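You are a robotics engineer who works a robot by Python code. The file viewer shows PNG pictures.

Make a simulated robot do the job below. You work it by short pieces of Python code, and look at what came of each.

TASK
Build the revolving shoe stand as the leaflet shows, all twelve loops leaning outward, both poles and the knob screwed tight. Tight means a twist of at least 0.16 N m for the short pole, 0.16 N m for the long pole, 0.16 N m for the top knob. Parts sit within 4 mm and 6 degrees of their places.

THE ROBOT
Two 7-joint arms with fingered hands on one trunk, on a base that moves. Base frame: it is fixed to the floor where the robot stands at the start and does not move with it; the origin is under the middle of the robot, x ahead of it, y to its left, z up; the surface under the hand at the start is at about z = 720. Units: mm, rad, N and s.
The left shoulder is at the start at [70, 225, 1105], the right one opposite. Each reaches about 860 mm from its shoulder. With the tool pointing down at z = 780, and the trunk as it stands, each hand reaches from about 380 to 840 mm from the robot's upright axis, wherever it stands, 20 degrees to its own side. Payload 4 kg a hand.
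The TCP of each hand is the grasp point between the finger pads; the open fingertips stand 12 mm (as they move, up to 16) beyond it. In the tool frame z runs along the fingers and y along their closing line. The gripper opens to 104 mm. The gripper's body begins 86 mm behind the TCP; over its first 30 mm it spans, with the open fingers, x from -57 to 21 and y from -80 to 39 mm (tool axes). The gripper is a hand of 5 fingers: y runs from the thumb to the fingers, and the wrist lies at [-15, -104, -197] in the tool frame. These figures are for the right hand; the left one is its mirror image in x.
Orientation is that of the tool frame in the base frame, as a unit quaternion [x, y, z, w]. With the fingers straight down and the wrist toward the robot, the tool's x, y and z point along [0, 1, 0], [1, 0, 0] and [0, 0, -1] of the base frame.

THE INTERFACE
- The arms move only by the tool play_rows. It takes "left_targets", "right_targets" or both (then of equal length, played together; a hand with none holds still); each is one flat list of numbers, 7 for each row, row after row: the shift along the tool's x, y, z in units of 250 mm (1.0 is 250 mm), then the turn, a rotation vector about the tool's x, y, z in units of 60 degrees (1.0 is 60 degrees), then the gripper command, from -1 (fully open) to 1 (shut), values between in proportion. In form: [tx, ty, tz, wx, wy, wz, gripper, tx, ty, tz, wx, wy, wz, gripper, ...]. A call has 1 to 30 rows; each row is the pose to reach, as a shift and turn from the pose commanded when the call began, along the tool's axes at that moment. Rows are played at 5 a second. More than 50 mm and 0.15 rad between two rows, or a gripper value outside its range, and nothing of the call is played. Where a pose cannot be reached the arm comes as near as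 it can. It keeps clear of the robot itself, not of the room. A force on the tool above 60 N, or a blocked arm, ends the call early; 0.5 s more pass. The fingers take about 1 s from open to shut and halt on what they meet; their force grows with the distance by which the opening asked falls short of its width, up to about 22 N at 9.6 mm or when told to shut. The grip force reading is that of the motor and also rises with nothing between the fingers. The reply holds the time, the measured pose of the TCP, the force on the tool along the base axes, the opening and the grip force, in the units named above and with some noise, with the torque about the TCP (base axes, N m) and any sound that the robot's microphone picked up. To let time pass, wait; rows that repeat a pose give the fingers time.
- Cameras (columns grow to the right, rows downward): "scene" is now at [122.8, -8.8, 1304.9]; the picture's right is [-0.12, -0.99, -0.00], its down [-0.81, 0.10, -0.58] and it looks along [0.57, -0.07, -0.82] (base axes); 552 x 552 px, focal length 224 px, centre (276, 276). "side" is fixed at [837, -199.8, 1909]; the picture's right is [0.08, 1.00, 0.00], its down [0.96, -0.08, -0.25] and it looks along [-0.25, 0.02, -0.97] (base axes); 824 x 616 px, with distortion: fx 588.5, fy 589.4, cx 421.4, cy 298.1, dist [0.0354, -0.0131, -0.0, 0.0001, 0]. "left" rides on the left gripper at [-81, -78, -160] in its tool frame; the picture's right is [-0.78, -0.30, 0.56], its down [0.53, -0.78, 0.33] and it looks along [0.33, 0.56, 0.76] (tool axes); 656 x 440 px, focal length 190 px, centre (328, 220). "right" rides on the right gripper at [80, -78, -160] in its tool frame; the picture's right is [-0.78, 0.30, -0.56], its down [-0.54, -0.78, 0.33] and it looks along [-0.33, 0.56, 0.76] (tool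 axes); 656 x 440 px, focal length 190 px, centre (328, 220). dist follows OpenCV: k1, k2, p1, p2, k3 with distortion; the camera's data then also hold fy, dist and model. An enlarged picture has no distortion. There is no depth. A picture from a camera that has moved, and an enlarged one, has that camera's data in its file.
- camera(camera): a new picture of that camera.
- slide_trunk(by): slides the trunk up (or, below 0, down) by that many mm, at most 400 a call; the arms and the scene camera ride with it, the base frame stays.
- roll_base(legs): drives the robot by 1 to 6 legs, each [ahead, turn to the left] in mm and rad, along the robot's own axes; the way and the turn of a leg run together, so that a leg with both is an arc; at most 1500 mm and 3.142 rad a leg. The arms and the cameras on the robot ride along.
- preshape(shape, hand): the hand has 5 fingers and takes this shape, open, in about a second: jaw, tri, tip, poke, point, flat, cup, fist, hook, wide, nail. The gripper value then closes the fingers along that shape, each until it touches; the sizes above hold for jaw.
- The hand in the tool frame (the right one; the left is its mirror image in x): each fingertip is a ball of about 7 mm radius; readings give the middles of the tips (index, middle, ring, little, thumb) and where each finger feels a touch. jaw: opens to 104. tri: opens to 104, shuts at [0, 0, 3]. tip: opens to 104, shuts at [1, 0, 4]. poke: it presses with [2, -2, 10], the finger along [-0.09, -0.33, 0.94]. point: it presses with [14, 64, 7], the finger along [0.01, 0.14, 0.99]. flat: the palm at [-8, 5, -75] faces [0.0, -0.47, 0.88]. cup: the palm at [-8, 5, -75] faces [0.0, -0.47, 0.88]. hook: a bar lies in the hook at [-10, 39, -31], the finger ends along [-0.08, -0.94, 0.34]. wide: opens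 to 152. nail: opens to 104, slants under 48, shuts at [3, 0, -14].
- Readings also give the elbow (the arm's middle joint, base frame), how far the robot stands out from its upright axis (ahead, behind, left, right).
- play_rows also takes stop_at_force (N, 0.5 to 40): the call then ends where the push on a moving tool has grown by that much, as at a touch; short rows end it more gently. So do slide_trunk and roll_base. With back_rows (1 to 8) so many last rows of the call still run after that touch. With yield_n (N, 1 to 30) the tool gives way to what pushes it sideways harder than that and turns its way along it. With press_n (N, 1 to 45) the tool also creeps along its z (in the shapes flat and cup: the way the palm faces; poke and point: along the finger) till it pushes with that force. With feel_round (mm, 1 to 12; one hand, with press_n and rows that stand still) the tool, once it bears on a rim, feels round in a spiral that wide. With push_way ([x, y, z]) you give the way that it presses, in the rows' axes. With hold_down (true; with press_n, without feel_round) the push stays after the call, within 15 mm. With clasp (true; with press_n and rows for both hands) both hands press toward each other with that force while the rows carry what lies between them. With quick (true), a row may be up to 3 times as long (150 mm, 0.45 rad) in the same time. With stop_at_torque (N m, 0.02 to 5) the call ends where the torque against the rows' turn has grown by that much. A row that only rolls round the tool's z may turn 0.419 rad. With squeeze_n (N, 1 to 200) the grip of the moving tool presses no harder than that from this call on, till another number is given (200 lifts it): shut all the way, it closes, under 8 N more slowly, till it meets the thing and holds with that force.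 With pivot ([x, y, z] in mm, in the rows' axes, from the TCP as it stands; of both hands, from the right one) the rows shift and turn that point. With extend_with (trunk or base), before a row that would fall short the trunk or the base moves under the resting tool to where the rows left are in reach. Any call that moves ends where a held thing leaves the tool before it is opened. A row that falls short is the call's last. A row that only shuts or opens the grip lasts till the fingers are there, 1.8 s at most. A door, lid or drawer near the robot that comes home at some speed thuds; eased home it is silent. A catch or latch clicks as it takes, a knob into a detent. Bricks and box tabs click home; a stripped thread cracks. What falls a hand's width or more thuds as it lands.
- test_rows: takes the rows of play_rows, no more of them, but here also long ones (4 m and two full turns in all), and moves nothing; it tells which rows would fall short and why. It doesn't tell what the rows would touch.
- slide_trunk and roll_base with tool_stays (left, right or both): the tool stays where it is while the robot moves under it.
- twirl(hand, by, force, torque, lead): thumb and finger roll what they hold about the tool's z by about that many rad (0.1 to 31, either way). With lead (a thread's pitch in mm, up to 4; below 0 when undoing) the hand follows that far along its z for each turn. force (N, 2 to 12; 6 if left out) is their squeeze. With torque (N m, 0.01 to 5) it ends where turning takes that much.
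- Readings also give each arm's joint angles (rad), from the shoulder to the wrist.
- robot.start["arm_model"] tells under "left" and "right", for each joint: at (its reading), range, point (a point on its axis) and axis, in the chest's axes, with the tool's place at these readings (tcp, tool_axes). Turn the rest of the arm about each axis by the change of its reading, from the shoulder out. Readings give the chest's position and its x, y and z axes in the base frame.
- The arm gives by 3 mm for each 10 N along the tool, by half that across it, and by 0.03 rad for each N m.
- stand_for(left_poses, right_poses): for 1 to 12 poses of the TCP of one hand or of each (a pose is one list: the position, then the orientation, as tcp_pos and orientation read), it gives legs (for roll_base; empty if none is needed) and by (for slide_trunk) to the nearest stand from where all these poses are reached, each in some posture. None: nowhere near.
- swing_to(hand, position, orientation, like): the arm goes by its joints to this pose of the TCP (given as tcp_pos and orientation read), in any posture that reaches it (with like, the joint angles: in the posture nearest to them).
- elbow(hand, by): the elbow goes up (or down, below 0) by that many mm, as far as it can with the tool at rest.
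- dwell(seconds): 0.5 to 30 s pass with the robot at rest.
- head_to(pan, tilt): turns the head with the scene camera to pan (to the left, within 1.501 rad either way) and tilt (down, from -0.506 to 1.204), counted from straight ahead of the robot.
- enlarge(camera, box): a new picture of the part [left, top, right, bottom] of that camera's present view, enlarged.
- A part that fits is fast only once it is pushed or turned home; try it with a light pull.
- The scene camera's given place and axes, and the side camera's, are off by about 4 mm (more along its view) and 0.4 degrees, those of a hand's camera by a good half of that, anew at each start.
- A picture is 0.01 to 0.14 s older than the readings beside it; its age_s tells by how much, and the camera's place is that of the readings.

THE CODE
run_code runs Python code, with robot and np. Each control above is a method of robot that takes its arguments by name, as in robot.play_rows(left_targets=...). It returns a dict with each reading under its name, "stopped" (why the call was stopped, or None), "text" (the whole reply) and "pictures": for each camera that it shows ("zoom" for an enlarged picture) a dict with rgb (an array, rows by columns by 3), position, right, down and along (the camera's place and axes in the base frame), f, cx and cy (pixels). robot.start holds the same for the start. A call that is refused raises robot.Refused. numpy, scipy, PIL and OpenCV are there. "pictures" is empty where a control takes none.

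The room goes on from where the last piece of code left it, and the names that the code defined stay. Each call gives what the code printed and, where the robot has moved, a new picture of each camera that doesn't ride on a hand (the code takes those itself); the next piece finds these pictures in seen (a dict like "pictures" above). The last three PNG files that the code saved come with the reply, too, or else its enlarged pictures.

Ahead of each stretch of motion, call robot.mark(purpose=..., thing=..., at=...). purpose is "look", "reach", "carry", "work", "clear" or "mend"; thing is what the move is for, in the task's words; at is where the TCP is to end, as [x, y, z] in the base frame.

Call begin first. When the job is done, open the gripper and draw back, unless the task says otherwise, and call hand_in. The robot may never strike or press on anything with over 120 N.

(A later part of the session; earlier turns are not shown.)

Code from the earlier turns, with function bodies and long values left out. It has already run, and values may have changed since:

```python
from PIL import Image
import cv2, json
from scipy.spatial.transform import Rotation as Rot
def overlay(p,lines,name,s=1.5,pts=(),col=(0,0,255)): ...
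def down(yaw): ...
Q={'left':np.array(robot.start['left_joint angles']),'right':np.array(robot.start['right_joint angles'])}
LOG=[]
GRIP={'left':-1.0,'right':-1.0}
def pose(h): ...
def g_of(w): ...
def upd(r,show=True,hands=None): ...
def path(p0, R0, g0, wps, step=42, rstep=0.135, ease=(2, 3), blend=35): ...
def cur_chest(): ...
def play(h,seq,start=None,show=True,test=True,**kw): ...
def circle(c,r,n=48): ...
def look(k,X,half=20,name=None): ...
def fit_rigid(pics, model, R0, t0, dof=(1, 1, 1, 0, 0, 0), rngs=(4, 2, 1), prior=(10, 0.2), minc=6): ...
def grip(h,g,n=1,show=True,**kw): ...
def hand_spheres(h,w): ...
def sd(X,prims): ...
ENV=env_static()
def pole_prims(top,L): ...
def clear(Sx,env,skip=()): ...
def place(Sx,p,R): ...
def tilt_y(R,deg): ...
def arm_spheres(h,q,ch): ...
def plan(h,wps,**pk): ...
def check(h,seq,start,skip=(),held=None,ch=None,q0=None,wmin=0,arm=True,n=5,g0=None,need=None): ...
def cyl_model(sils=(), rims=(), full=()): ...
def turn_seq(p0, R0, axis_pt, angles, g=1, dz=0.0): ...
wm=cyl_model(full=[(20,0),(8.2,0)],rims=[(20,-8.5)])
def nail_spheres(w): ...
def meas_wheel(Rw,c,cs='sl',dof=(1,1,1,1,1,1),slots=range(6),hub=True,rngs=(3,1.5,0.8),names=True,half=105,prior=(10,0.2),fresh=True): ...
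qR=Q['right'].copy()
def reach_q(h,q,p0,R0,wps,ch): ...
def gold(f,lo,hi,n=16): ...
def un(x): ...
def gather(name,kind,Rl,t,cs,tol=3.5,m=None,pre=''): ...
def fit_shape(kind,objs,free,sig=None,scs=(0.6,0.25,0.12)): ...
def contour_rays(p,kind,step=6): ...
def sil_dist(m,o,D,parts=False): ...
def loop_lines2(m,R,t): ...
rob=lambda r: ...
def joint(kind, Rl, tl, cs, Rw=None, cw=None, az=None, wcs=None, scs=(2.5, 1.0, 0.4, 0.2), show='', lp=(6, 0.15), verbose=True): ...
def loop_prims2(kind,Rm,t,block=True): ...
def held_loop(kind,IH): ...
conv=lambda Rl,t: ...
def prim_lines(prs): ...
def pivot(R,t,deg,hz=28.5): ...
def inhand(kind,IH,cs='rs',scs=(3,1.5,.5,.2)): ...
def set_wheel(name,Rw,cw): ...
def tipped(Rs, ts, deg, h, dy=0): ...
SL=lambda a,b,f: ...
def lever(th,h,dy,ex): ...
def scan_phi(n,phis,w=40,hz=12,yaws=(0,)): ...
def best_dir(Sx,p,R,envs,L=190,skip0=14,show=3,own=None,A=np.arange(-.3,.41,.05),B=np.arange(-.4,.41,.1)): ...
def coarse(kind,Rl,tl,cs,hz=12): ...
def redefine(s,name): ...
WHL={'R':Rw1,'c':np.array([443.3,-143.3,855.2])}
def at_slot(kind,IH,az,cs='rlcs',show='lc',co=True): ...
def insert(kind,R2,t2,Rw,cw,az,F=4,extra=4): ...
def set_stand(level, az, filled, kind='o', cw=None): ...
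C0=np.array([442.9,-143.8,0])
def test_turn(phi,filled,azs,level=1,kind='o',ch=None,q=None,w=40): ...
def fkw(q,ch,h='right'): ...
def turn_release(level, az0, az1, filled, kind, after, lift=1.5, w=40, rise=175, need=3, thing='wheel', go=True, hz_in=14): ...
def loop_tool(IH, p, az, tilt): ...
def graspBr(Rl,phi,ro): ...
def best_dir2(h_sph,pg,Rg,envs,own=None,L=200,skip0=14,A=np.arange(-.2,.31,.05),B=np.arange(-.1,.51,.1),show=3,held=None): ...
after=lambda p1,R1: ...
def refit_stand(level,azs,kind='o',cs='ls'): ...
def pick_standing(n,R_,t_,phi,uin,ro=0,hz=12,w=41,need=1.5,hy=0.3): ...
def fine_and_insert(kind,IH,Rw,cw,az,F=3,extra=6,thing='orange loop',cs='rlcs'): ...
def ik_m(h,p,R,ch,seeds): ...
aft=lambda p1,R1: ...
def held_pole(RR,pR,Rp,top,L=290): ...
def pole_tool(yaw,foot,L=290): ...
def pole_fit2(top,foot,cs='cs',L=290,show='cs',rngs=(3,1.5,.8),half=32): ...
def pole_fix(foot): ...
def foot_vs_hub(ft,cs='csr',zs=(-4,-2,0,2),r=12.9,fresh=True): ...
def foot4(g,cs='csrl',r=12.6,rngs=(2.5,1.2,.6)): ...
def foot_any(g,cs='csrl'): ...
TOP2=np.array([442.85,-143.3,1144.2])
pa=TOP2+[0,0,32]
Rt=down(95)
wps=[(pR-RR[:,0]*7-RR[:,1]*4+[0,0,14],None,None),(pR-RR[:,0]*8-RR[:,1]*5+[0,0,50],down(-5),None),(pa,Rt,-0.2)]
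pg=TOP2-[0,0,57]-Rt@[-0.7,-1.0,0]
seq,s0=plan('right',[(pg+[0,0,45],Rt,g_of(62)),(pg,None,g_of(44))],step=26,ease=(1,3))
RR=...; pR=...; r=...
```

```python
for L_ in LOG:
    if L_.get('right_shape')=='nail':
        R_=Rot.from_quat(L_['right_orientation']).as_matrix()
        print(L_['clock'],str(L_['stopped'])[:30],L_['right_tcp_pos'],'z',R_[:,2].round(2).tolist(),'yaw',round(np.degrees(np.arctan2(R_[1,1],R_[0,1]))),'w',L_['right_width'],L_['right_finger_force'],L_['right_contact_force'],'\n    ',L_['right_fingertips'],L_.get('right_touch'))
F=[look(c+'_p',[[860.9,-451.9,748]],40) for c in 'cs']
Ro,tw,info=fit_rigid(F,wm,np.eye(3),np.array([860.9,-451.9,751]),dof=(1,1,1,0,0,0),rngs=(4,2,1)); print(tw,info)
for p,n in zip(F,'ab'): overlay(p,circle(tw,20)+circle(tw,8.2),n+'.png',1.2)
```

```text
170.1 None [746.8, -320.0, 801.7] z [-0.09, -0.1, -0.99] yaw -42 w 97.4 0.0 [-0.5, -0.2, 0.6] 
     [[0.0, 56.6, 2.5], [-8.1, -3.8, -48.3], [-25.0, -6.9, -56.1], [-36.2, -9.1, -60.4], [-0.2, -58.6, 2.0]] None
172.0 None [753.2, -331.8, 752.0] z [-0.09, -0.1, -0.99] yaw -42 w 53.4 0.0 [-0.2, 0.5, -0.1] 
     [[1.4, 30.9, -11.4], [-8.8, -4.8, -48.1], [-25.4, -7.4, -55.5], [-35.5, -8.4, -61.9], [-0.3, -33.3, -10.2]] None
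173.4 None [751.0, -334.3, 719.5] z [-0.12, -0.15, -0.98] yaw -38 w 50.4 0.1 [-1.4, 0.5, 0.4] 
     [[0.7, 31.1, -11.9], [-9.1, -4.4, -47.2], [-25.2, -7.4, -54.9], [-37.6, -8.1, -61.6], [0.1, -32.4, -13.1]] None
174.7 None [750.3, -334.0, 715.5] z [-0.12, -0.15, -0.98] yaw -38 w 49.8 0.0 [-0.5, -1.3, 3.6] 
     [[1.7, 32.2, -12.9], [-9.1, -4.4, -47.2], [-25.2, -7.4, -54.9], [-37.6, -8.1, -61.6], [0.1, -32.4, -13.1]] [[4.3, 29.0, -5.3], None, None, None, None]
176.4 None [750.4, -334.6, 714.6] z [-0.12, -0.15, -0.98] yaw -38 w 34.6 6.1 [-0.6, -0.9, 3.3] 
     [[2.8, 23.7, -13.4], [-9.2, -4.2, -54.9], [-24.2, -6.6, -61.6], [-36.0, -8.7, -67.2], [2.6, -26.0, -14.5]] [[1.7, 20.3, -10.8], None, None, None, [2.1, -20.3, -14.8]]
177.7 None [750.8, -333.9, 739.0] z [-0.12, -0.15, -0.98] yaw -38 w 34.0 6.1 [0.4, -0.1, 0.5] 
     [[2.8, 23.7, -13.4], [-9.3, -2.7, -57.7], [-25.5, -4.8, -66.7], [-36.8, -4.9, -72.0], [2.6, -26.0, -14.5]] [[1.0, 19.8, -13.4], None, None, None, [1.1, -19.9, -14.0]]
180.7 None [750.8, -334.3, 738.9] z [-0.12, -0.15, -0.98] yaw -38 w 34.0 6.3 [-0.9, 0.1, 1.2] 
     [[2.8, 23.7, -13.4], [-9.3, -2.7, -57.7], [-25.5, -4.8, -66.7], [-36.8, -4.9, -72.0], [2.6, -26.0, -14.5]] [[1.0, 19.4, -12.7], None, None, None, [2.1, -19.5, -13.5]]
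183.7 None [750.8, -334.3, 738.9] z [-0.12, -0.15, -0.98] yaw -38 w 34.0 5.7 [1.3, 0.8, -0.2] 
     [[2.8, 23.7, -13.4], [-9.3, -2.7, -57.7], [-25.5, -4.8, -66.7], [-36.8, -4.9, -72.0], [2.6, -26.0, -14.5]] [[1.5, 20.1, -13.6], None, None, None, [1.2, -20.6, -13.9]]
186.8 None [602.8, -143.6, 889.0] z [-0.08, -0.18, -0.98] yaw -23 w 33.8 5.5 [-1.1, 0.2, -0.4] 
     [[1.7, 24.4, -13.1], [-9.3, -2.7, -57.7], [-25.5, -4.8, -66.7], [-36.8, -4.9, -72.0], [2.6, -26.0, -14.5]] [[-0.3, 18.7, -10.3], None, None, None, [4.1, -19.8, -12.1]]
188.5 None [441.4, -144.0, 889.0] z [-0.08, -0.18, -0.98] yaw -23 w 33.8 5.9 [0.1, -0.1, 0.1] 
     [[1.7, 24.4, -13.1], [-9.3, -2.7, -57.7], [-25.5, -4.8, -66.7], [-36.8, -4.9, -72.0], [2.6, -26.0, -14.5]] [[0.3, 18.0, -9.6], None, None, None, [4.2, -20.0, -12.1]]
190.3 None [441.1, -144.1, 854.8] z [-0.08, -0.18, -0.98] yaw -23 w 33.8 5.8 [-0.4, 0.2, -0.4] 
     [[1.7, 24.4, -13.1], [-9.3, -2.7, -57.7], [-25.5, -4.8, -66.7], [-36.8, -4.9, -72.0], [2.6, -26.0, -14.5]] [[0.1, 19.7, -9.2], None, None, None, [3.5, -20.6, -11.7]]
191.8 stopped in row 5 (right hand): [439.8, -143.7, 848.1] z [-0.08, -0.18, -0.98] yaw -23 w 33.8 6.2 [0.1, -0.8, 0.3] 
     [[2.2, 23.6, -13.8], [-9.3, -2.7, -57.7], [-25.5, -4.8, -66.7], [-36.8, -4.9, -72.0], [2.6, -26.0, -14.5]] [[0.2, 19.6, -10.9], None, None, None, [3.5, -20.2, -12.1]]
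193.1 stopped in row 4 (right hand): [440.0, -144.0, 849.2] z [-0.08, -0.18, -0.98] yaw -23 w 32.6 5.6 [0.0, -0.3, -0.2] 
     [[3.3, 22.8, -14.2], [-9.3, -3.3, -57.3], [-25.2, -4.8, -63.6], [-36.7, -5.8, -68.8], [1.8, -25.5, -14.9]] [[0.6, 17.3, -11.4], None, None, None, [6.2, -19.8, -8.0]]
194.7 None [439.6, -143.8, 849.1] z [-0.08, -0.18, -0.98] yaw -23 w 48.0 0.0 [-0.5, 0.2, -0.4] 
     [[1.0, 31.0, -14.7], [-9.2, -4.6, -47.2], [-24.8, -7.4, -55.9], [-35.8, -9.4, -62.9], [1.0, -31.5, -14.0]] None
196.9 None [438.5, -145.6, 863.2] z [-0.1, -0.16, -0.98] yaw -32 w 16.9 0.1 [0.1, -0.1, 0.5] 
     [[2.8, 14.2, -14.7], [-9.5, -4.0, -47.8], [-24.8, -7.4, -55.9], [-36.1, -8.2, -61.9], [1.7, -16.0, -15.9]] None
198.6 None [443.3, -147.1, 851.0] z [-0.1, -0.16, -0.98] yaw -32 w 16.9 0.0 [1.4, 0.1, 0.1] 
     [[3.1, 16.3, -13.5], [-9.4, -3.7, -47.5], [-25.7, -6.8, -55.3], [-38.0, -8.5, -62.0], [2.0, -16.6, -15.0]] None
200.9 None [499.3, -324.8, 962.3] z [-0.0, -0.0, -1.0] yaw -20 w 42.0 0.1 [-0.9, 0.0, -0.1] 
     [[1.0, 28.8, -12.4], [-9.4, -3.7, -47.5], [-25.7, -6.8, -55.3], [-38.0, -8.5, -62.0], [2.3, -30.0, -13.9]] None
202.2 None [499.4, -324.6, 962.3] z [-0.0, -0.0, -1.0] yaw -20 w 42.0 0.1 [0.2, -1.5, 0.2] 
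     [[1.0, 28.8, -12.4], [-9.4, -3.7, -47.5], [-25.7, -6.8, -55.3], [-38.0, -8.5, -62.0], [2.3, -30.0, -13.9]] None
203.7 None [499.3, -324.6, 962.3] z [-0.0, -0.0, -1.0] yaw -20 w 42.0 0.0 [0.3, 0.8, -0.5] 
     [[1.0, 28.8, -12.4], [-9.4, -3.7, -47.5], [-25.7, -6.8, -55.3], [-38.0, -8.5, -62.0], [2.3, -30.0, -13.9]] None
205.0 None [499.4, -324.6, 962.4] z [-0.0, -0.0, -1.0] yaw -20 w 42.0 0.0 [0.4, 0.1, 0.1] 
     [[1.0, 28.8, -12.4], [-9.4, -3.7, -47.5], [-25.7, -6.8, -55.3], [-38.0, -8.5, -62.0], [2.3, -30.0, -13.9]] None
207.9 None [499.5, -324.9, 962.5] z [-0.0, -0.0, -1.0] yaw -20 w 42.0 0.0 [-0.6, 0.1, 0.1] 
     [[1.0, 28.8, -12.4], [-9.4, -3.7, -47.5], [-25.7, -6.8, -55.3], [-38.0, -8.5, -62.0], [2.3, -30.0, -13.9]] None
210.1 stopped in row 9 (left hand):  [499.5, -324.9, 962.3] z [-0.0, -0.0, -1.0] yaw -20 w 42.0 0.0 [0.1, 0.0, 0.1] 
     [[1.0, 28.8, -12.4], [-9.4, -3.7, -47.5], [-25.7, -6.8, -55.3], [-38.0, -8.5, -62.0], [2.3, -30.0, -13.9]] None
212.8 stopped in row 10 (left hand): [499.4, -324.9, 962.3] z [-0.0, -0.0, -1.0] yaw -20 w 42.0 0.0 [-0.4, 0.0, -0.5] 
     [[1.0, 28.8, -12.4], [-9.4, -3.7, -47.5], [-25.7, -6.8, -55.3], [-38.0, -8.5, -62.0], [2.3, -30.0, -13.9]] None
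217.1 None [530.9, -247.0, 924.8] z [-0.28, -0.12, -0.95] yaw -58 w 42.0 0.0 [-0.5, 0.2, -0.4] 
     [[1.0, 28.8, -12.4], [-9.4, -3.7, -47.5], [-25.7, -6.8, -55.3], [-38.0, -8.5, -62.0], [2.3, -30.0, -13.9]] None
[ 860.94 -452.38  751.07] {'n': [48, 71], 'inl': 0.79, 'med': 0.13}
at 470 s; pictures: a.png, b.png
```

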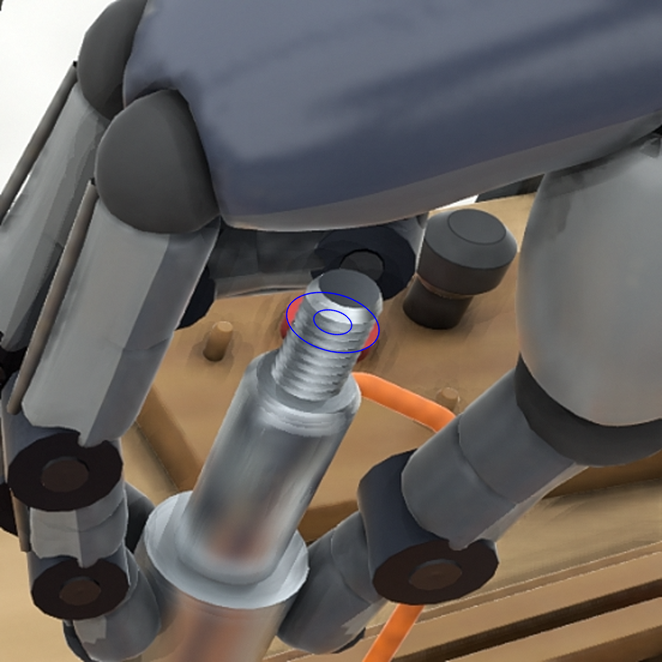

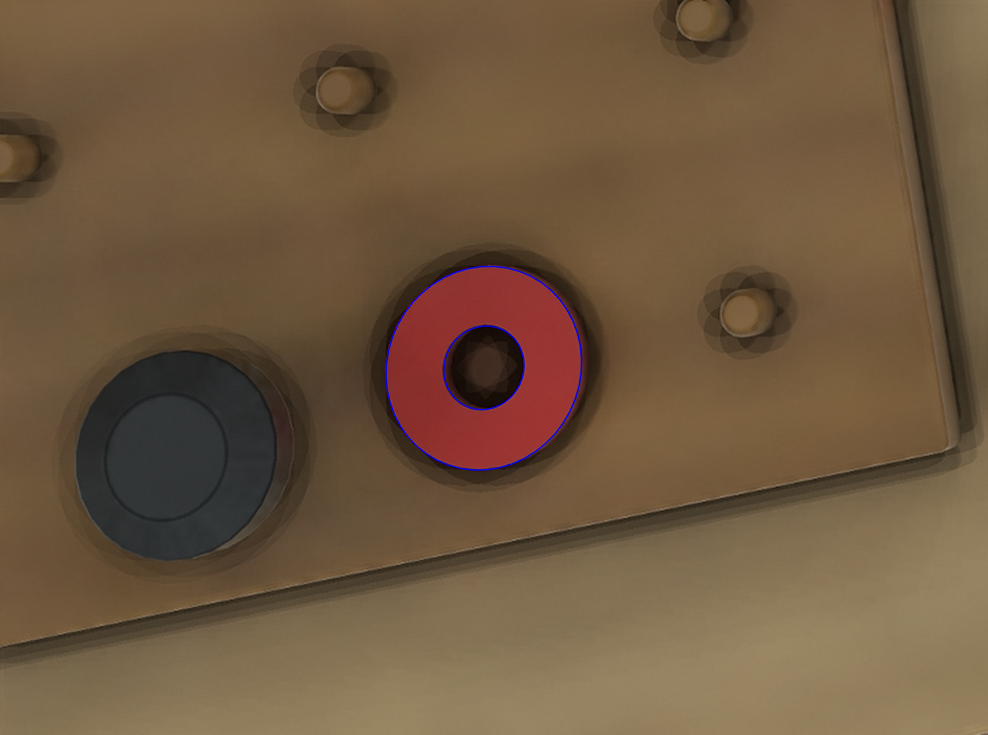

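```python
for L_ in LOG:
    if 131<L_['clock']<170:
        R_=Rot.from_quat(L_['right_orientation']).as_matrix()
        print(L_['clock'],L_['right_shape'],str(L_['stopped'])[:40],L_['right_tcp_pos'],'z',R_[:,2].round(2).tolist(),'yaw',round(np.degrees(np.arctan2(R_[1,1],R_[0,1]))),'w',L_['right_width'],L_['right_finger_force'],L_['right_contact_force'],'\n    ',[L_['right_fingertips'][i] for i in (0,1,4)],L_.get('right_touch'))
```

```text
134.4 tri None [620.4, -278.5, 1002.0] z [-0.17, -0.2, -0.97] yaw -40 w 49.8 0.1 [-1.3, -0.6, -0.5] 
     [[7.6, 32.4, 4.0], [-8.9, 31.7, 4.7], [-0.2, -32.9, 2.8]] None
135.3 tip None [620.7, -278.4, 1001.9] z [-0.17, -0.2, -0.97] yaw -40 w 97.0 0.0 [-0.7, 0.0, -0.1] 
     [[0.3, 57.7, 2.8], [-8.3, -3.8, -44.3], [0.3, -59.0, 2.1]] None
137.2 tip None [776.3, -278.2, 1003.1] z [-0.16, -0.2, -0.97] yaw -40 w 97.5 0.1 [0.6, 0.0, 0.8] 
     [[0.4, 58.0, 1.5], [-9.3, -4.0, -46.0], [0.3, -59.0, 2.1]] None
141.7 tip None [798.0, -451.0, 783.4] z [-0.17, -0.2, -0.97] yaw -40 w 52.2 0.2 [-0.8, 0.3, 0.4] 
     [[0.0, 34.1, 4.0], [-9.6, -4.1, -46.6], [0.0, -34.1, 3.5]] None
143.0 tip None [798.8, -450.8, 782.3] z [-0.17, -0.2, -0.97] yaw -40 w 52.2 0.1 [0.1, -1.2, -0.7] 
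     [[0.0, 34.1, 4.0], [-9.6, -4.1, -46.6], [0.0, -34.1, 3.5]] None
145.0 tip stopped in row 7 (right hand): the force [799.9, -449.9, 756.9] z [-0.19, -0.21, -0.96] yaw -42 w 53.6 0.2 [-0.4, -0.4, 0.9] 
     [[0.0, 34.1, 4.0], [-9.6, -4.1, -46.6], [0.1, -34.8, 3.3]] [[2.5, 36.6, 12.7], None, None, None, None]
146.1 tip None [798.3, -450.5, 756.9] z [-0.19, -0.21, -0.96] yaw -42 w 34.2 2.3 [0.2, -0.2, 1.7] 
     [[0.1, 24.0, 4.2], [-9.6, -4.1, -46.6], [1.0, -26.0, 2.7]] [[1.8, 23.0, 10.7], None, None, None, [-0.3, -19.2, 5.3]]
146.7 tip None [798.1, -450.3, 756.8] z [-0.2, -0.22, -0.96] yaw -42 w 34.2 7.3 [-0.1, 0.1, 1.0] 
     [[1.1, 21.9, 4.3], [-9.2, -4.2, -49.7], [-0.2, -24.8, 2.9]] [[1.1, 17.0, 5.6], None, None, None, [0.1, -19.8, 5.4]]
148.4 tip None [798.0, -450.4, 756.9] z [-0.19, -0.21, -0.96] yaw -42 w 42.2 0.1 [-1.5, 0.0, 1.6] 
     [[0.4, 27.3, 4.0], [-9.2, -4.2, -49.7], [-1.1, -30.1, 3.4]] [[3.6, 29.5, 12.4], None, None, None, None]
150.8 tip None [798.3, -450.6, 756.5] z [-0.19, -0.21, -0.96] yaw -42 w 33.6 8.0 [0.1, 0.1, 4.3] 
     [[0.2, 22.6, 4.1], [-9.3, -2.8, -59.3], [-0.5, -24.7, 3.4]] [[0.4, 19.5, 6.8], None, None, None, [-0.4, -18.7, 4.7]]
152.0 tip None [798.6, -449.0, 773.2] z [-0.2, -0.21, -0.96] yaw -42 w 33.2 7.7 [0.7, -0.2, 0.3] 
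     [[0.2, 22.6, 4.1], [-8.6, -2.0, -59.4], [-0.8, -22.8, 3.4]] [[0.8, 18.5, 5.1], None, None, None, [-0.1, -18.2, 5.5]]
154.4 tip stopped in row 10 (right hand): the held [722.6, -299.8, 885.6] z [-0.16, -0.24, -0.96] yaw -35 w 12.2 0.0 [0.5, 0.9, 0.6] 
     [[-0.8, 13.4, 3.7], [-8.8, -4.2, -47.9], [0.4, -15.0, 2.5]] None
157.2 tip None [658.7, -341.4, 786.4] z [-0.52, -0.12, -0.85] yaw -77 w 40.2 0.1 [-0.1, 0.4, -0.1] 
     [[0.2, 29.1, 5.4], [-8.6, -3.0, -47.2], [-0.2, -29.8, 3.9]] None
158.6 tip None [646.4, -350.9, 774.6] z [-0.52, -0.12, -0.84] yaw -78 w 40.2 0.0 [-0.4, 0.1, -0.5] 
     [[0.2, 29.1, 5.4], [-8.6, -3.0, -47.2], [-0.2, -29.8, 3.9]] None
160.3 tip None [646.4, -350.9, 774.3] z [-0.52, -0.12, -0.84] yaw -78 w 25.4 14.2 [0.2, 0.4, -0.2] 
     [[-0.4, 19.5, 3.6], [-8.4, -3.8, -54.3], [0.3, -21.7, 3.0]] [[-0.6, 15.4, 3.7], None, None, None, [0.6, -16.4, 2.8]]
162.0 tip None [650.8, -330.7, 796.4] z [-0.31, -0.09, -0.95] yaw -76 w 25.4 13.7 [-0.4, -0.5, -0.7] 
     [[-0.4, 19.5, 3.6], [-7.8, -1.5, -58.6], [0.3, -21.7, 3.0]] [[0.1, 15.0, 3.8], None, None, None, [0.5, -15.8, 3.3]]
164.4 tip None [650.5, -249.4, 748.7] z [-0.25, -0.06, -0.97] yaw -76 w 25.4 13.5 [0.5, 0.1, 0.5] 
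     [[-0.4, 19.5, 3.6], [-7.8, -1.5, -58.6], [0.3, -21.7, 3.0]] [[0.0, 15.0, 3.6], None, None, None, [0.1, -16.1, 2.7]]
165.7 tip None [652.5, -249.1, 735.1] z [-0.25, -0.06, -0.97] yaw -76 w 25.4 14.0 [-0.4, -0.3, -0.4] 
     [[-0.4, 19.5, 3.6], [-7.8, -1.5, -58.6], [0.3, -21.7, 3.0]] [[-0.8, 14.8, 3.9], None, None, None, [-0.5, -16.4, 2.8]]
169.2 tip None [747.0, -319.9, 802.2] z [-0.09, -0.1, -0.99] yaw -42 w 41.9 0.1 [-0.1, 0.4, -0.5] 
     [[0.2, 28.2, 3.7], [-8.1, -3.8, -48.3], [-0.5, -29.3, 3.2]] None
at 470 s; pictures: none, as the robot has not moved
```

```python
ENV['pegs']=ENV['pegs']+[('cyl',np.array([854.9,-398,760.]),4.5,742,760.)]
ch=cur_chest(); WZ=741.6
def wtool(yaw,th,c): R=tilt_y(down(yaw),th); return np.array(c)-R@[2,-0.5,-10],R
for th in (0,6,10,14):
  for yw in (-75,-60,-45,-30,-15,0,20,50,65):
    p,R=wtool(yw,th,[tw[0],tw[1],WZ+4.5]); S=place(nail_spheres(50),p,R)
    q,e,m,j,me=reach_q('right',Q['right'],*pose('right'),[(np.array([600,-300,1150]),down(30),0),(p+[0,0,150],R,0),(p,R,0)],ch)
    print(th,yw,R[:,2].round(2),clear(S,ENV,('board','table'))[:3],clear(arm_spheres('right',q,ch),ENV)[:1],round(e,1),round(me,2))
for th in (-11,0,6,10,14):
    p,R=wtool(0,th,[0,0,0]); S=place(nail_spheres(36),p,R)
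    print(th,[(d,round(float((sd(S[:,:3],pole_prims(np.array([0,0,d-4.5]),200))-S[:,3]).min()),1)) for d in (16,20,24,28,32,36)])
```

```text
0 -75 [ 0.  0. -1.] [(-20.0, 'knob'), (-1.8, 'pegs'), (28.5, 'rail')] [(-29.6, 'S4')] 7.0 0.04
0 -60 [ 0.  0. -1.] [(-7.5, 'knob'), (10.2, 'pegs'), (54.9, 'rail')] [(-10.1, 'S4')] 0.0 0.48
0 -45 [ 0.  0. -1.] [(-10.6, 'knob'), (18.8, 'pegs'), (76.7, 'rail')] [(11.2, 'S4')] 0.0 0.64
0 -30 [ 0.  0. -1.] [(-13.1, 'knob'), (21.1, 'pegs'), (67.5, 'rail')] [(24.1, 'S4')] 0.0 0.7
0 -15 [ 0.  0. -1.] [(-20.0, 'knob'), (25.5, 'pegs'), (61.2, 'rail')] [(28.7, 'S4')] 0.0 0.66
0 0 [ 0.  0. -1.] [(-16.5, 'knob'), (13.1, 'pegs'), (58.5, 'rail')] [(22.2, 'S4')] 0.0 0.52
0 20 [ 0.  0. -1.] [(-15.4, 'knob'), (1.9, 'pegs'), (60.4, 'rail')] [(-12.2, 'S4')] 15.2 0.04
0 50 [ 0.  0. -1.] [(0.9, 'knob'), (16.9, 'pegs'), (62.1, 'rail')] [(-7.6, 'S4')] 65.6 0.04
0 65 [ 0.  0. -1.] [(0.8, 'knob'), (14.4, 'pegs'), (58.8, 'rail')] [(-4.4, 'S4')] 90.3 0.08
6 -75 [ 0.1   0.03 -0.99] [(-19.7, 'knob'), (-0.8, 'pegs'), (45.4, 'rail')] [(-17.8, 'S4')] 0.0 0.43
6 -60 [ 0.09  0.05 -0.99] [(-10.7, 'knob'), (10.4, 'pegs'), (70.7, 'rail')] [(7.7, 'S4')] 0.0 0.65
6 -45 [ 0.07  0.07 -0.99] [(-11.2, 'knob'), (14.5, 'pegs'), (79.5, 'rail')] [(23.7, 'S4')] 0.0 0.73
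6 -30 [ 0.05  0.09 -0.99] [(-15.2, 'knob'), (21.4, 'pegs'), (69.6, 'rail')] [(31.7, 'S4')] 0.0 0.72
6 -15 [ 0.03  0.1  -0.99] [(-21.1, 'knob'), (24.3, 'pegs'), (62.6, 'rail')] [(30.4, 'S4')] 0.0 0.62
6 0 [ 0.    0.1  -0.99] [(-16.5, 'knob'), (12.0, 'pegs'), (59.0, 'rail')] [(12.4, 'S4')] 0.0 0.37
6 20 [-0.04  0.1  -0.99] [(-18.0, 'knob'), (1.7, 'pegs'), (59.7, 'rail')] [(14.3, 'S4')] 33.5 0.35
6 50 [-0.08  0.07 -0.99] [(-0.3, 'knob'), (17.9, 'pegs'), (57.3, 'rail')] [(17.2, 'S4')] 85.7 0.36
6 65 [-0.09  0.04 -0.99] [(-3.4, 'knob'), (16.1, 'pegs'), (52.8, 'rail')] [(15.5, 'S4')] 110.8 0.35
10 -75 [ 0.17  0.04 -0.98] [(-19.8, 'knob'), (-0.2, 'pegs'), (57.1, 'rail')] [(-4.0, 'S4')] 0.0 0.58
10 -60 [ 0.15  0.09 -0.98] [(-13.2, 'knob'), (7.0, 'pegs'), (81.7, 'rail')] [(17.5, 'S4')] 0.0 0.73
10 -45 [ 0.12  0.12 -0.98] [(-10.9, 'knob'), (11.9, 'pegs'), (81.4, 'rail')] [(31.0, 'S4')] 0.0 0.77
10 -30 [ 0.09  0.15 -0.98] [(-16.9, 'knob'), (21.7, 'pegs'), (71.1, 'rail')] [(35.6, 'S4')] 0.0 0.73
10 -15 [ 0.04  0.17 -0.98] [(-18.6, 'knob'), (23.4, 'pegs'), (63.5, 'rail')] [(30.5, 'S4')] 0.0 0.59
10 0 [ 0.    0.17 -0.98] [(-17.9, 'knob'), (11.4, 'pegs'), (59.3, 'rail')] [(-7.7, 'S4')] 0.0 0.1
10 20 [-0.06  0.16 -0.98] [(-17.2, 'knob'), (1.6, 'pegs'), (59.3, 'rail')] [(-8.8, 'S4')] 42.0 0.04
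10 50 [-0.13  0.11 -0.98] [(0.2, 'knob'), (18.6, 'pegs'), (54.3, 'rail')] [(-4.6, 'S4')] 95.8 0.04
10 65 [-0.16  0.07 -0.98] [(-6.2, 'knob'), (17.0, 'pegs'), (49.0, 'rail')] [(15.3, 'S4')] 123.5 0.34
14 -75 [ 0.23  0.06 -0.97] [(-20.0, 'knob'), (0.5, 'pegs'), (69.1, 'rail')] [(6.9, 'S4')] 0.0 0.69
14 -60 [ 0.21  0.12 -0.97] [(-15.3, 'knob'), (3.8, 'pegs'), (92.8, 'rail')] [(26.2, 'S4')] 0.0 0.79
14 -45 [ 0.17  0.17 -0.97] [(-10.5, 'knob'), (9.8, 'pegs'), (83.2, 'rail')] [(36.7, 'S4')] 0.0 0.81
14 -30 [ 0.12  0.21 -0.97] [(-18.3, 'knob'), (21.3, 'pegs'), (72.5, 'rail')] [(38.9, 'S4')] 0.0 0.73
14 -15 [ 0.06  0.23 -0.97] [(-21.5, 'knob'), (22.3, 'pegs'), (64.4, 'rail')] [(29.5, 'S4')] 0.0 0.55
14 0 [ 0.    0.24 -0.97] [(-18.7, 'knob'), (10.5, 'pegs'), (59.6, 'rail')] [(-9.8, 'S4')] 7.0 0.04
14 20 [-0.08  0.23 -0.97] [(-19.9, 'knob'), (1.5, 'pegs'), (58.8, 'rail')] [(-7.3, 'S4')] 51.9 0.04
14 50 [-0.19  0.16 -0.97] [(0.9, 'knob'), (19.3, 'pegs'), (51.5, 'rail')] [(17.0, 'S4')] 109.9 0.35
14 65 [-0.22  0.1  -0.97] [(-9.2, 'knob'), (17.7, 'pegs'), (45.5, 'rail')] [(-1.1, 'S4')] 135.1 0.04
-11 [(16, 3.7), (20, -0.1), (24, -3.4), (28, -4.8), (32, -6.4), (36, -6.7)]
0 [(16, 3.8), (20, 0.7), (24, -1.2), (28, -1.4), (32, -1.9), (36, -2.6)]
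6 [(16, 4.1), (20, 1.7), (24, 0.5), (28, 0.5), (32, 0.5), (36, -0.7)]
10 [(16, 4.4), (20, 2.4), (24, 1.8), (28, 1.8), (32, 1.8), (36, -0.1)]
14 [(16, 4.8), (20, 3.3), (24, 3.0), (28, 3.0), (32, 2.5), (36, 0.6)]
at 470 s; pictures: none, as the robot has not moved
```

```python
KN=np.array([871.8,-506.6,790.05])
for th in (-5,-10,-15,-20,-25,-30):
  row=[]
  for yw in (-60,-50,-40,-30,-20,-10,0,10,20):
    p,R=wtool(yw,th,[tw[0],tw[1],WZ+4.5]); S=place(nail_spheres(48),p,R)
    q,e,m,j,me=reach_q('right',qR,*fkw(qR,ch),[(p+[0,0,150],R,0),(p,R,0)],ch)
    c=clear(S,ENV,('board','table'))[0]; row.append(f'{yw}:{c[0]:.0f}{c[1][0]}/{clear(arm_spheres("right",q,ch),ENV)[0][0]:.0f}/{e:.0f}')
  print(th,' '.join(row))
print(ENV['knob'])
```

```text
-5 -60:-5k/-30/0 -50:-8k/-4/0 -40:-10k/11/0 -30:-13k/21/0 -20:-18k/28/0 -10:-18k/31/0 0:-14k/30/0 10:-13k/23/0 20:-13k/2/0
-10 -60:-4k/-32/16 -50:-7k/-25/0 -40:-9k/-1/0 -30:-12k/13/0 -20:-16k/23/0 -10:-15k/29/0 0:-11k/32/0 10:-10k/30/0 20:-10k/23/0
-15 -60:-4k/-32/29 -50:-7k/-24/12 -40:-7k/-17/0 -30:-11k/4/0 -20:-13k/17/0 -10:-11k/26/0 0:-7k/32/0 10:-6k/34/0 20:-6k/32/0
-20 -60:-4k/-35/42 -50:-6k/-20/26 -40:-6k/-33/2 -30:-9k/-7/0 -20:-10k/10/0 -10:-8k/22/0 0:-4k/31/0 10:-3k/36/0 20:-3k/38/0
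-25 -60:-4k/-39/55 -50:-4k/-38/35 -40:-4k/-23/17 -30:-6k/-21/0 -20:-6k/2/0 -10:-4k/18/0 0:0k/29/0 10:1k/37/0 20:1k/41/0
-30 -60:-9r/-21/70 -50:-3k/-42/47 -40:-2k/-25/27 -30:-3k/-33/0 -20:-2k/-6/0 -10:1k/12/0 0:5k/26/0 10:6k/36/0 20:5p/42/0
[('cyl', array([ 871.8 , -506.64,  790.05]), 20, np.float64(765.0543062689286), np.float64(790.0543062689286)), ('cyl', array([ 871.8 , -506.64,  790.05]), 11, 742, np.float64(765.0543062689286))]
at 470 s; pictures: none, as the robot has not moved
```

```python
p0,R0=pose('right'); pw,Rw_=wtool(8,-30,[tw[0],tw[1],WZ+4.5]); pa=pw-Rw_[:,2]*70+[0,0,25]
g=g_of(52)
wps=[(p0+[0,0,85],None,None),(p0+[60,-45,100],SL(R0,Rw_,0.25),None),(np.array([690,-330,1080]),SL(R0,Rw_,0.8),None),(pa,Rw_,-0.6)]
seq=[(p0,R0,g)]+path(p0,R0,g,wps,blend=22); check('right',seq,(p0,R0),g0=g,n=6,skip=('pole2',),need=8)
print([round(float((sd(place(hand_spheres('right',52),p,R)[:,:3],ENV['pole2'])-hand_spheres('right',52)[:,3]).min())) for p,R,_ in seq[:9]])
robot.mark(purpose='reach',thing='red washer',at=pw.tolist())
r=play('right',seq,(p0,R0))
r=upd(robot.preshape(shape='nail',hand='right'),False); GRIP['right']=-1
F=[look(c+'_p',[[860.9,-451.9,748]],40) for c in 'rcs']
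for ff in ([F[0]],F[1:],F):
    Ro,t_,info=fit_rigid(ff,wm,np.eye(3),tw,dof=(1,1,len(ff)>1,0,0,0),rngs=(4,2,1)); print(t_,info)
look('c_k',[KN-[0,0,22]],45,'a.png'); look('r_k',[KN-[0,0,22],tw],30,'b.png')
```

```text
22 rows; ik err 0.0 margin 0.14 j 4 | ['arm-S4:51.8@21', 'hand-pegs:60.5@21', 'hand-rail:62.3@21', 'arm-S5:65.0@21', 'hand-knob:72.6@21', 'hand-board:72.8@21'] q [ 1.41  0.79 -1.64  1.14  0.8  -0.89  0.38]
[-8, -5, 8, 26, 39, 67, 96, 122, 133]
t 476.2 stopped: None
   right_tcp_pos: [855.8, -426.1, 823.8]
   right_contact_force: [0.2, 0.7, -0.9]
   right_wrist_torque: [-0.01, 0.02, 0.01]
   right_width: 81.8
   right_finger_force: 0.0
   right_fingertips: [[8.9, 49.0, 4.3], [-9.2, 49.1, 4.2], [-25.7, -7.8, -54.9], [-35.8, -8.3, -62.0], [0.1, -50.0, 2.8]]
   right_joint angles: [1.41, 0.796, -1.634, 1.15, 0.798, -0.895, 0.391]
   right joints allow a turn about the tool's z of: [1.571, -1.047]
[ 860.95 -452.21  751.07] {'n': [73], 'inl': 0.95, 'med': 0.08}
[ 861.98 -453.17  750.11] {'n': [44, 7], 'inl': 0.55, 'med': 0.29}
[ 861.44 -452.96  750.34] {'n': [71, 45, 7], 'inl': 0.78, 'med': 0.16}
at 484 s; pictures: scene, side, a.png, b.png
```

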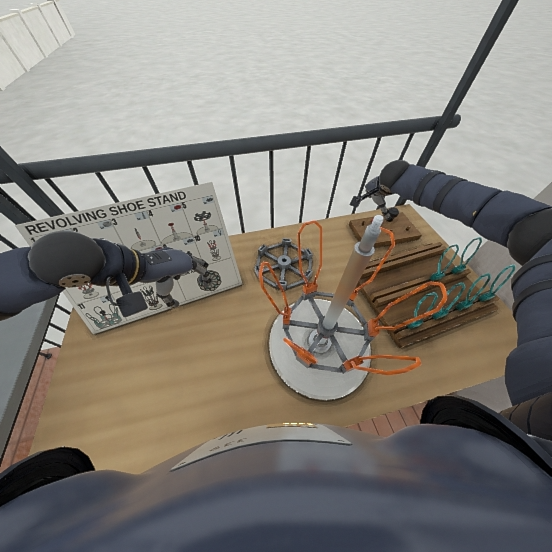

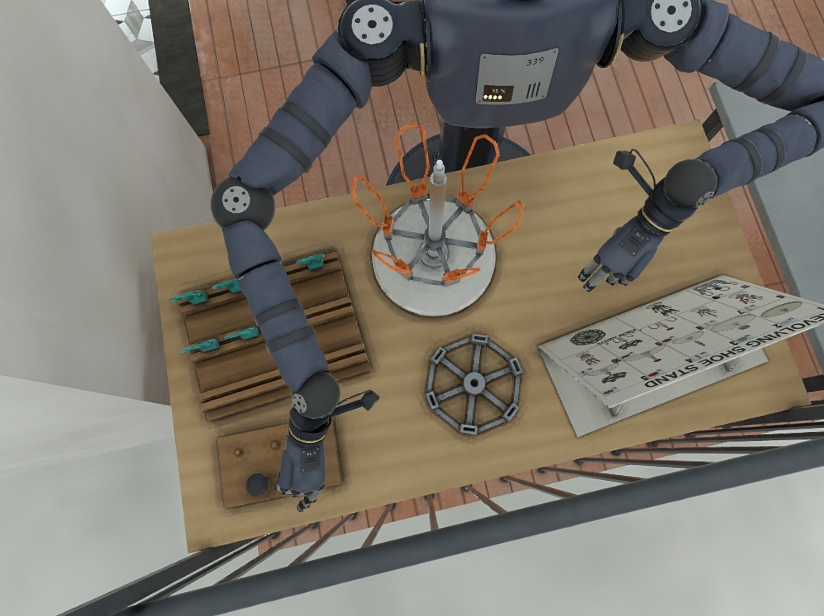

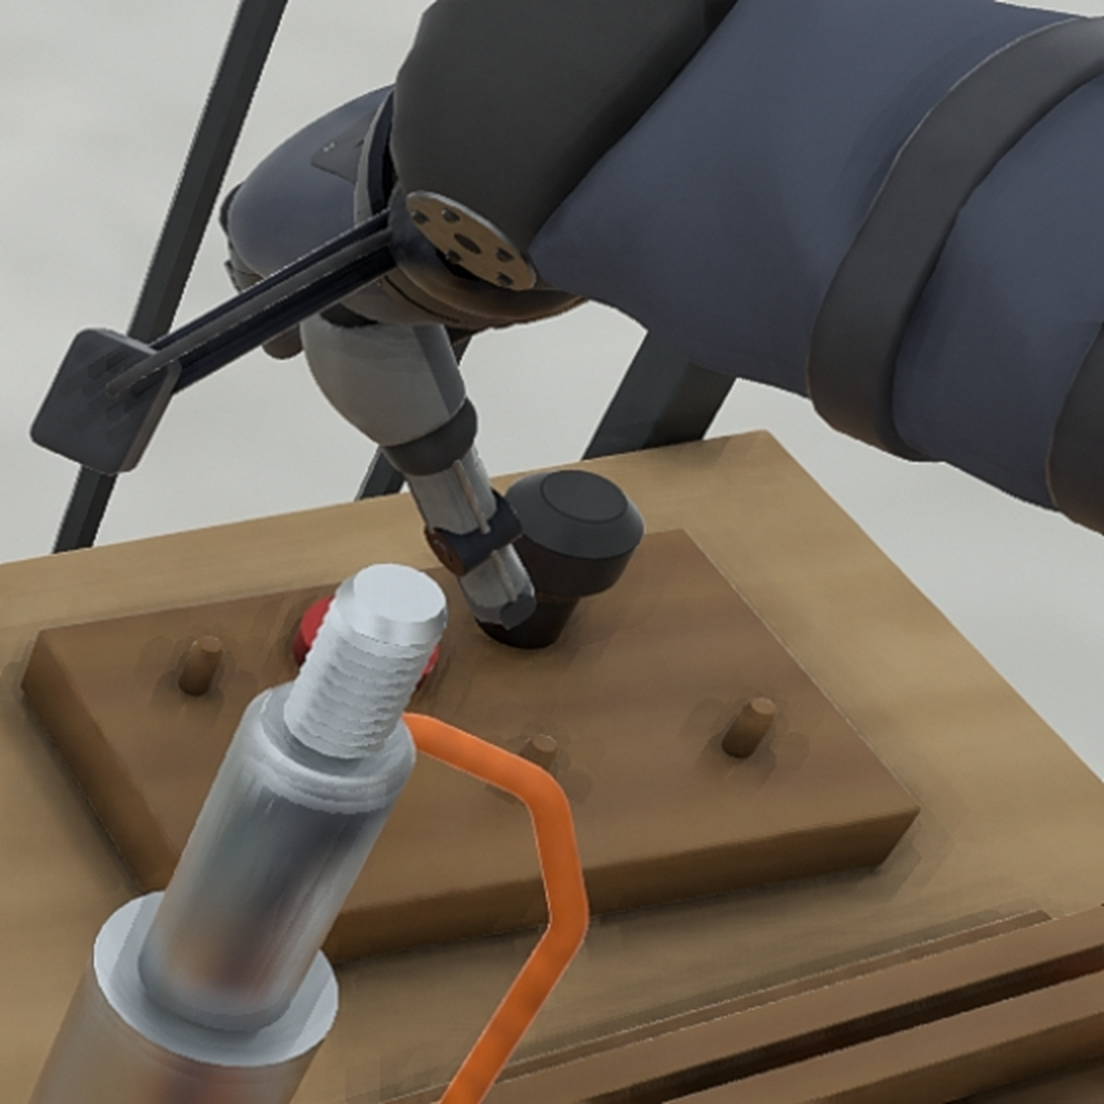

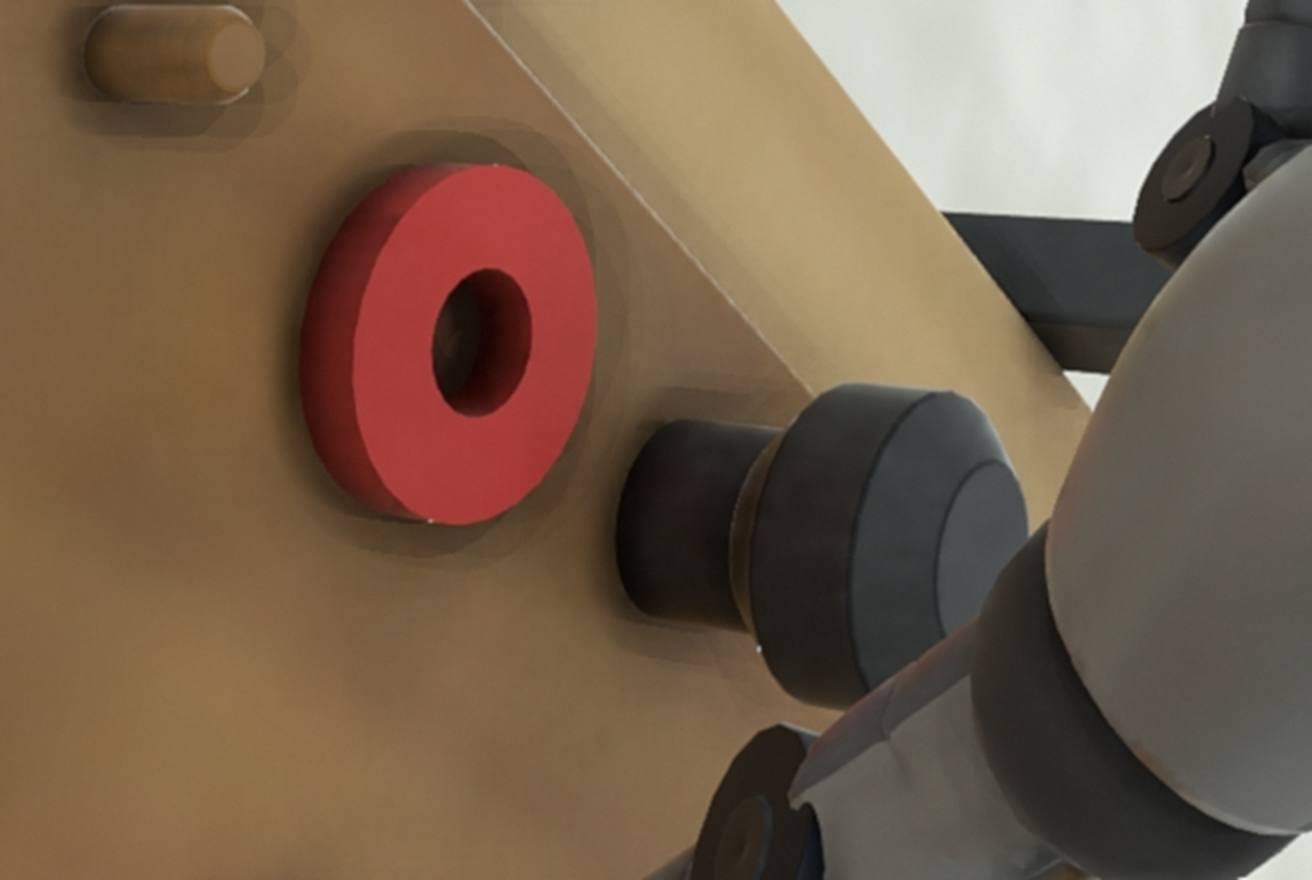

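```python
for i in range(2):
    WHL['R'],WHL['c']=meas_wheel(WHL['R'],WHL['c'],'lcs',names=False,rngs=(6,3,1.5,.8),prior=(1.5,.1))
    Rp,t_,_=pole_fit2(TOP2,C0+[0,0,854],'cs',show='')
print(LOG[-1]['clock'],LOG[-1]['right_fingertips'])
az=np.degrees(np.arctan2(WHL['R'][1,1],WHL['R'][0,1])); refit_stand(1,[az-60*i for i in range(6)],'o','ls')
```

```text
wheel lcs [ 442.68 -143.59  853.93] az 135.25 up [0.0317, 0.0205, 0.9993] {'n': [65, 114, 145], 'inl': 0.51, 'med': 0.38}
cs top [ 442.6  -143.34 1144.13] axis [0.0013, 0.0006, 1.0] foot [ 442.23 -143.52  854.13] {'n': [152, 149, 71, 72], 'inl': 0.91, 'med': 0.12}
wheel lcs [ 442.69 -143.71  853.82] az 135.31 up [0.0313, 0.0204, 0.9993] {'n': [60, 116, 154], 'inl': 0.5, 'med': 0.4}
cs top [ 442.6  -143.32 1144.14] axis [0.0013, 0.0007, 1.0] foot [ 442.22 -143.52  854.14] {'n': [151, 150, 71, 70], 'inl': 0.92, 'med': 0.13}
477.1 [[1.0, 58.0, 1.5], [-8.3, -3.9, -42.3], [-25.7, -7.8, -54.9], [-35.8, -8.3, -62.0], [-0.8, -59.6, 3.1]]
135.3104377530022 [ 0.41  0.28 -0.17] [-1.95 -1.95  0.18] {'l': (156, 0.65), 's': (532, 0.9), 'w': {}}
75.31043775300219 [0.08 0.54 1.06] [-0.   -1.35  0.06] {'l': (243, 0.58), 's': (573, 0.88), 'w': {}}
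15.31043775300219 [0.06 0.33 1.02] [ 0.61  0.8  -0.31] {'l': (254, 0.48), 's': (421, 0.71), 'w': {}}
-44.68956224699781 [0.17 0.43 0.26] [-0.99  1.96 -0.11] {'l': (68, 0.49), 's': (450, 0.77), 'w': {}}
-104.68956224699781 [-0.58  0.26 -0.17] [-2.86  1.39  0.12] {'l': (0, 0), 's': (549, 0.86), 'w': {}}
-164.6895622469978 [-0.27 -0.32 -0.4 ] [-3.31 -0.62  0.14] {'l': (0, 0), 's': (508, 0.85), 'w': {}}
at 537 s; pictures: 2461_zoom.png, 2463_zoom.png, 2465_zoom.png
```

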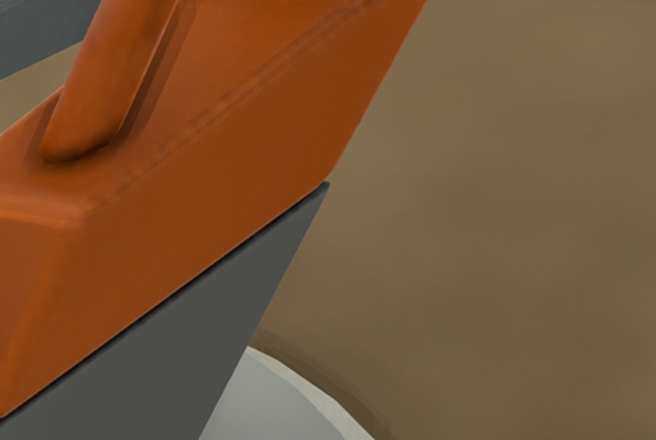

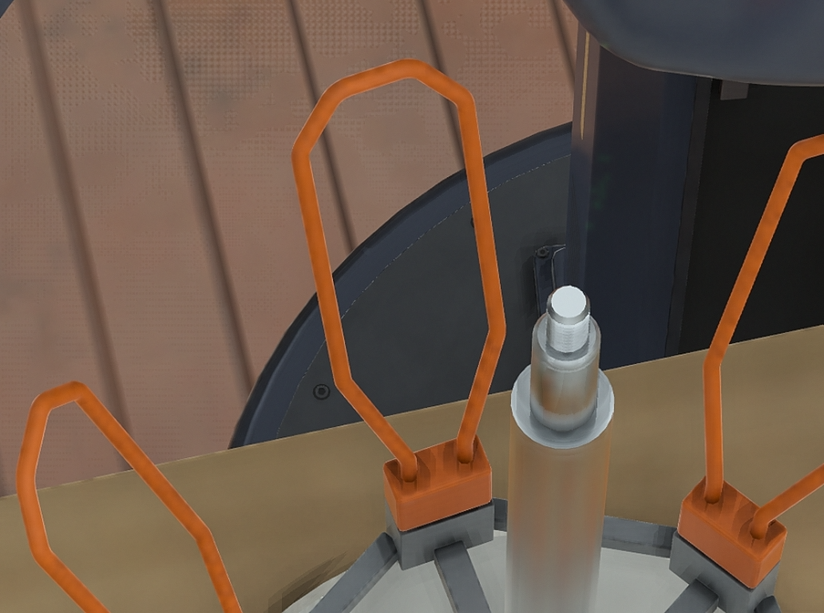

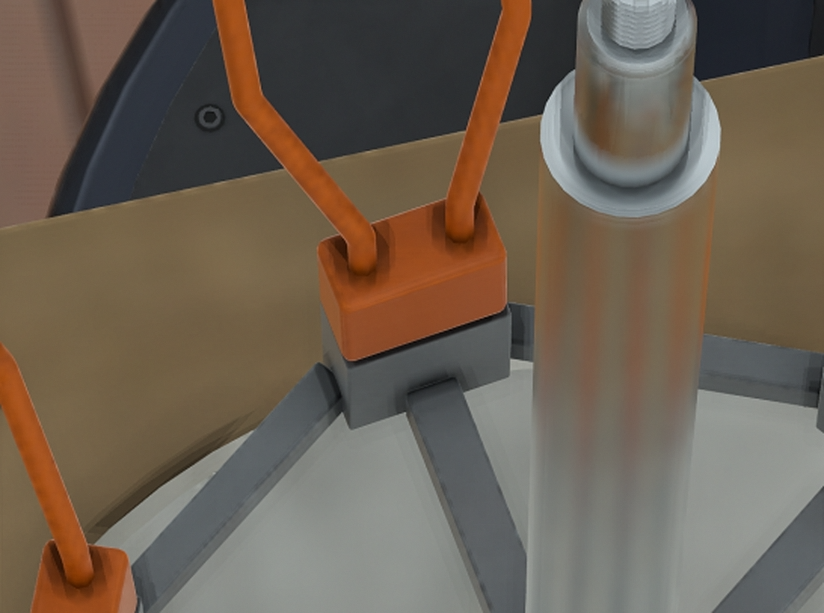

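```python
A=[robot.enlarge(camera='side',box=[300,100,560,320]) for i in range(3)]
ims=[a['pictures']['zoom']['rgb'].astype(float) for a in A]; print([a.get('clock') for a in A])
d=np.abs(cv2.GaussianBlur(ims[0],(0,0),1.5)-cv2.GaussianBlur(ims[2],(0,0),1.5)).max(2); print(d.max(),np.percentile(d,99))
Image.fromarray(np.hstack([ims[2],np.dstack([np.clip(d*6,0,255)]*3)]).astype(np.uint8)).save('a.png')
B=[robot.camera(camera='right') for i in range(2)]; d2=np.abs(cv2.GaussianBlur(B[0]['pictures']['right']['rgb'].astype(float),(0,0),1.2)-cv2.GaussianBlur(B[1]['pictures']['right']['rgb'].astype(float),(0,0),1.2)).max(2)
Image.fromarray(np.hstack([B[1]['pictures']['right']['rgb'],np.dstack([np.clip(d2*6,0,255)]*3)]).astype(np.uint8)).save('b.png'); print(B[0]['text'])
```

```text
[None, None, None]
1.6126050451048428 0.9600642261220391
taken
at 542 s; pictures: a.png, b.png
```

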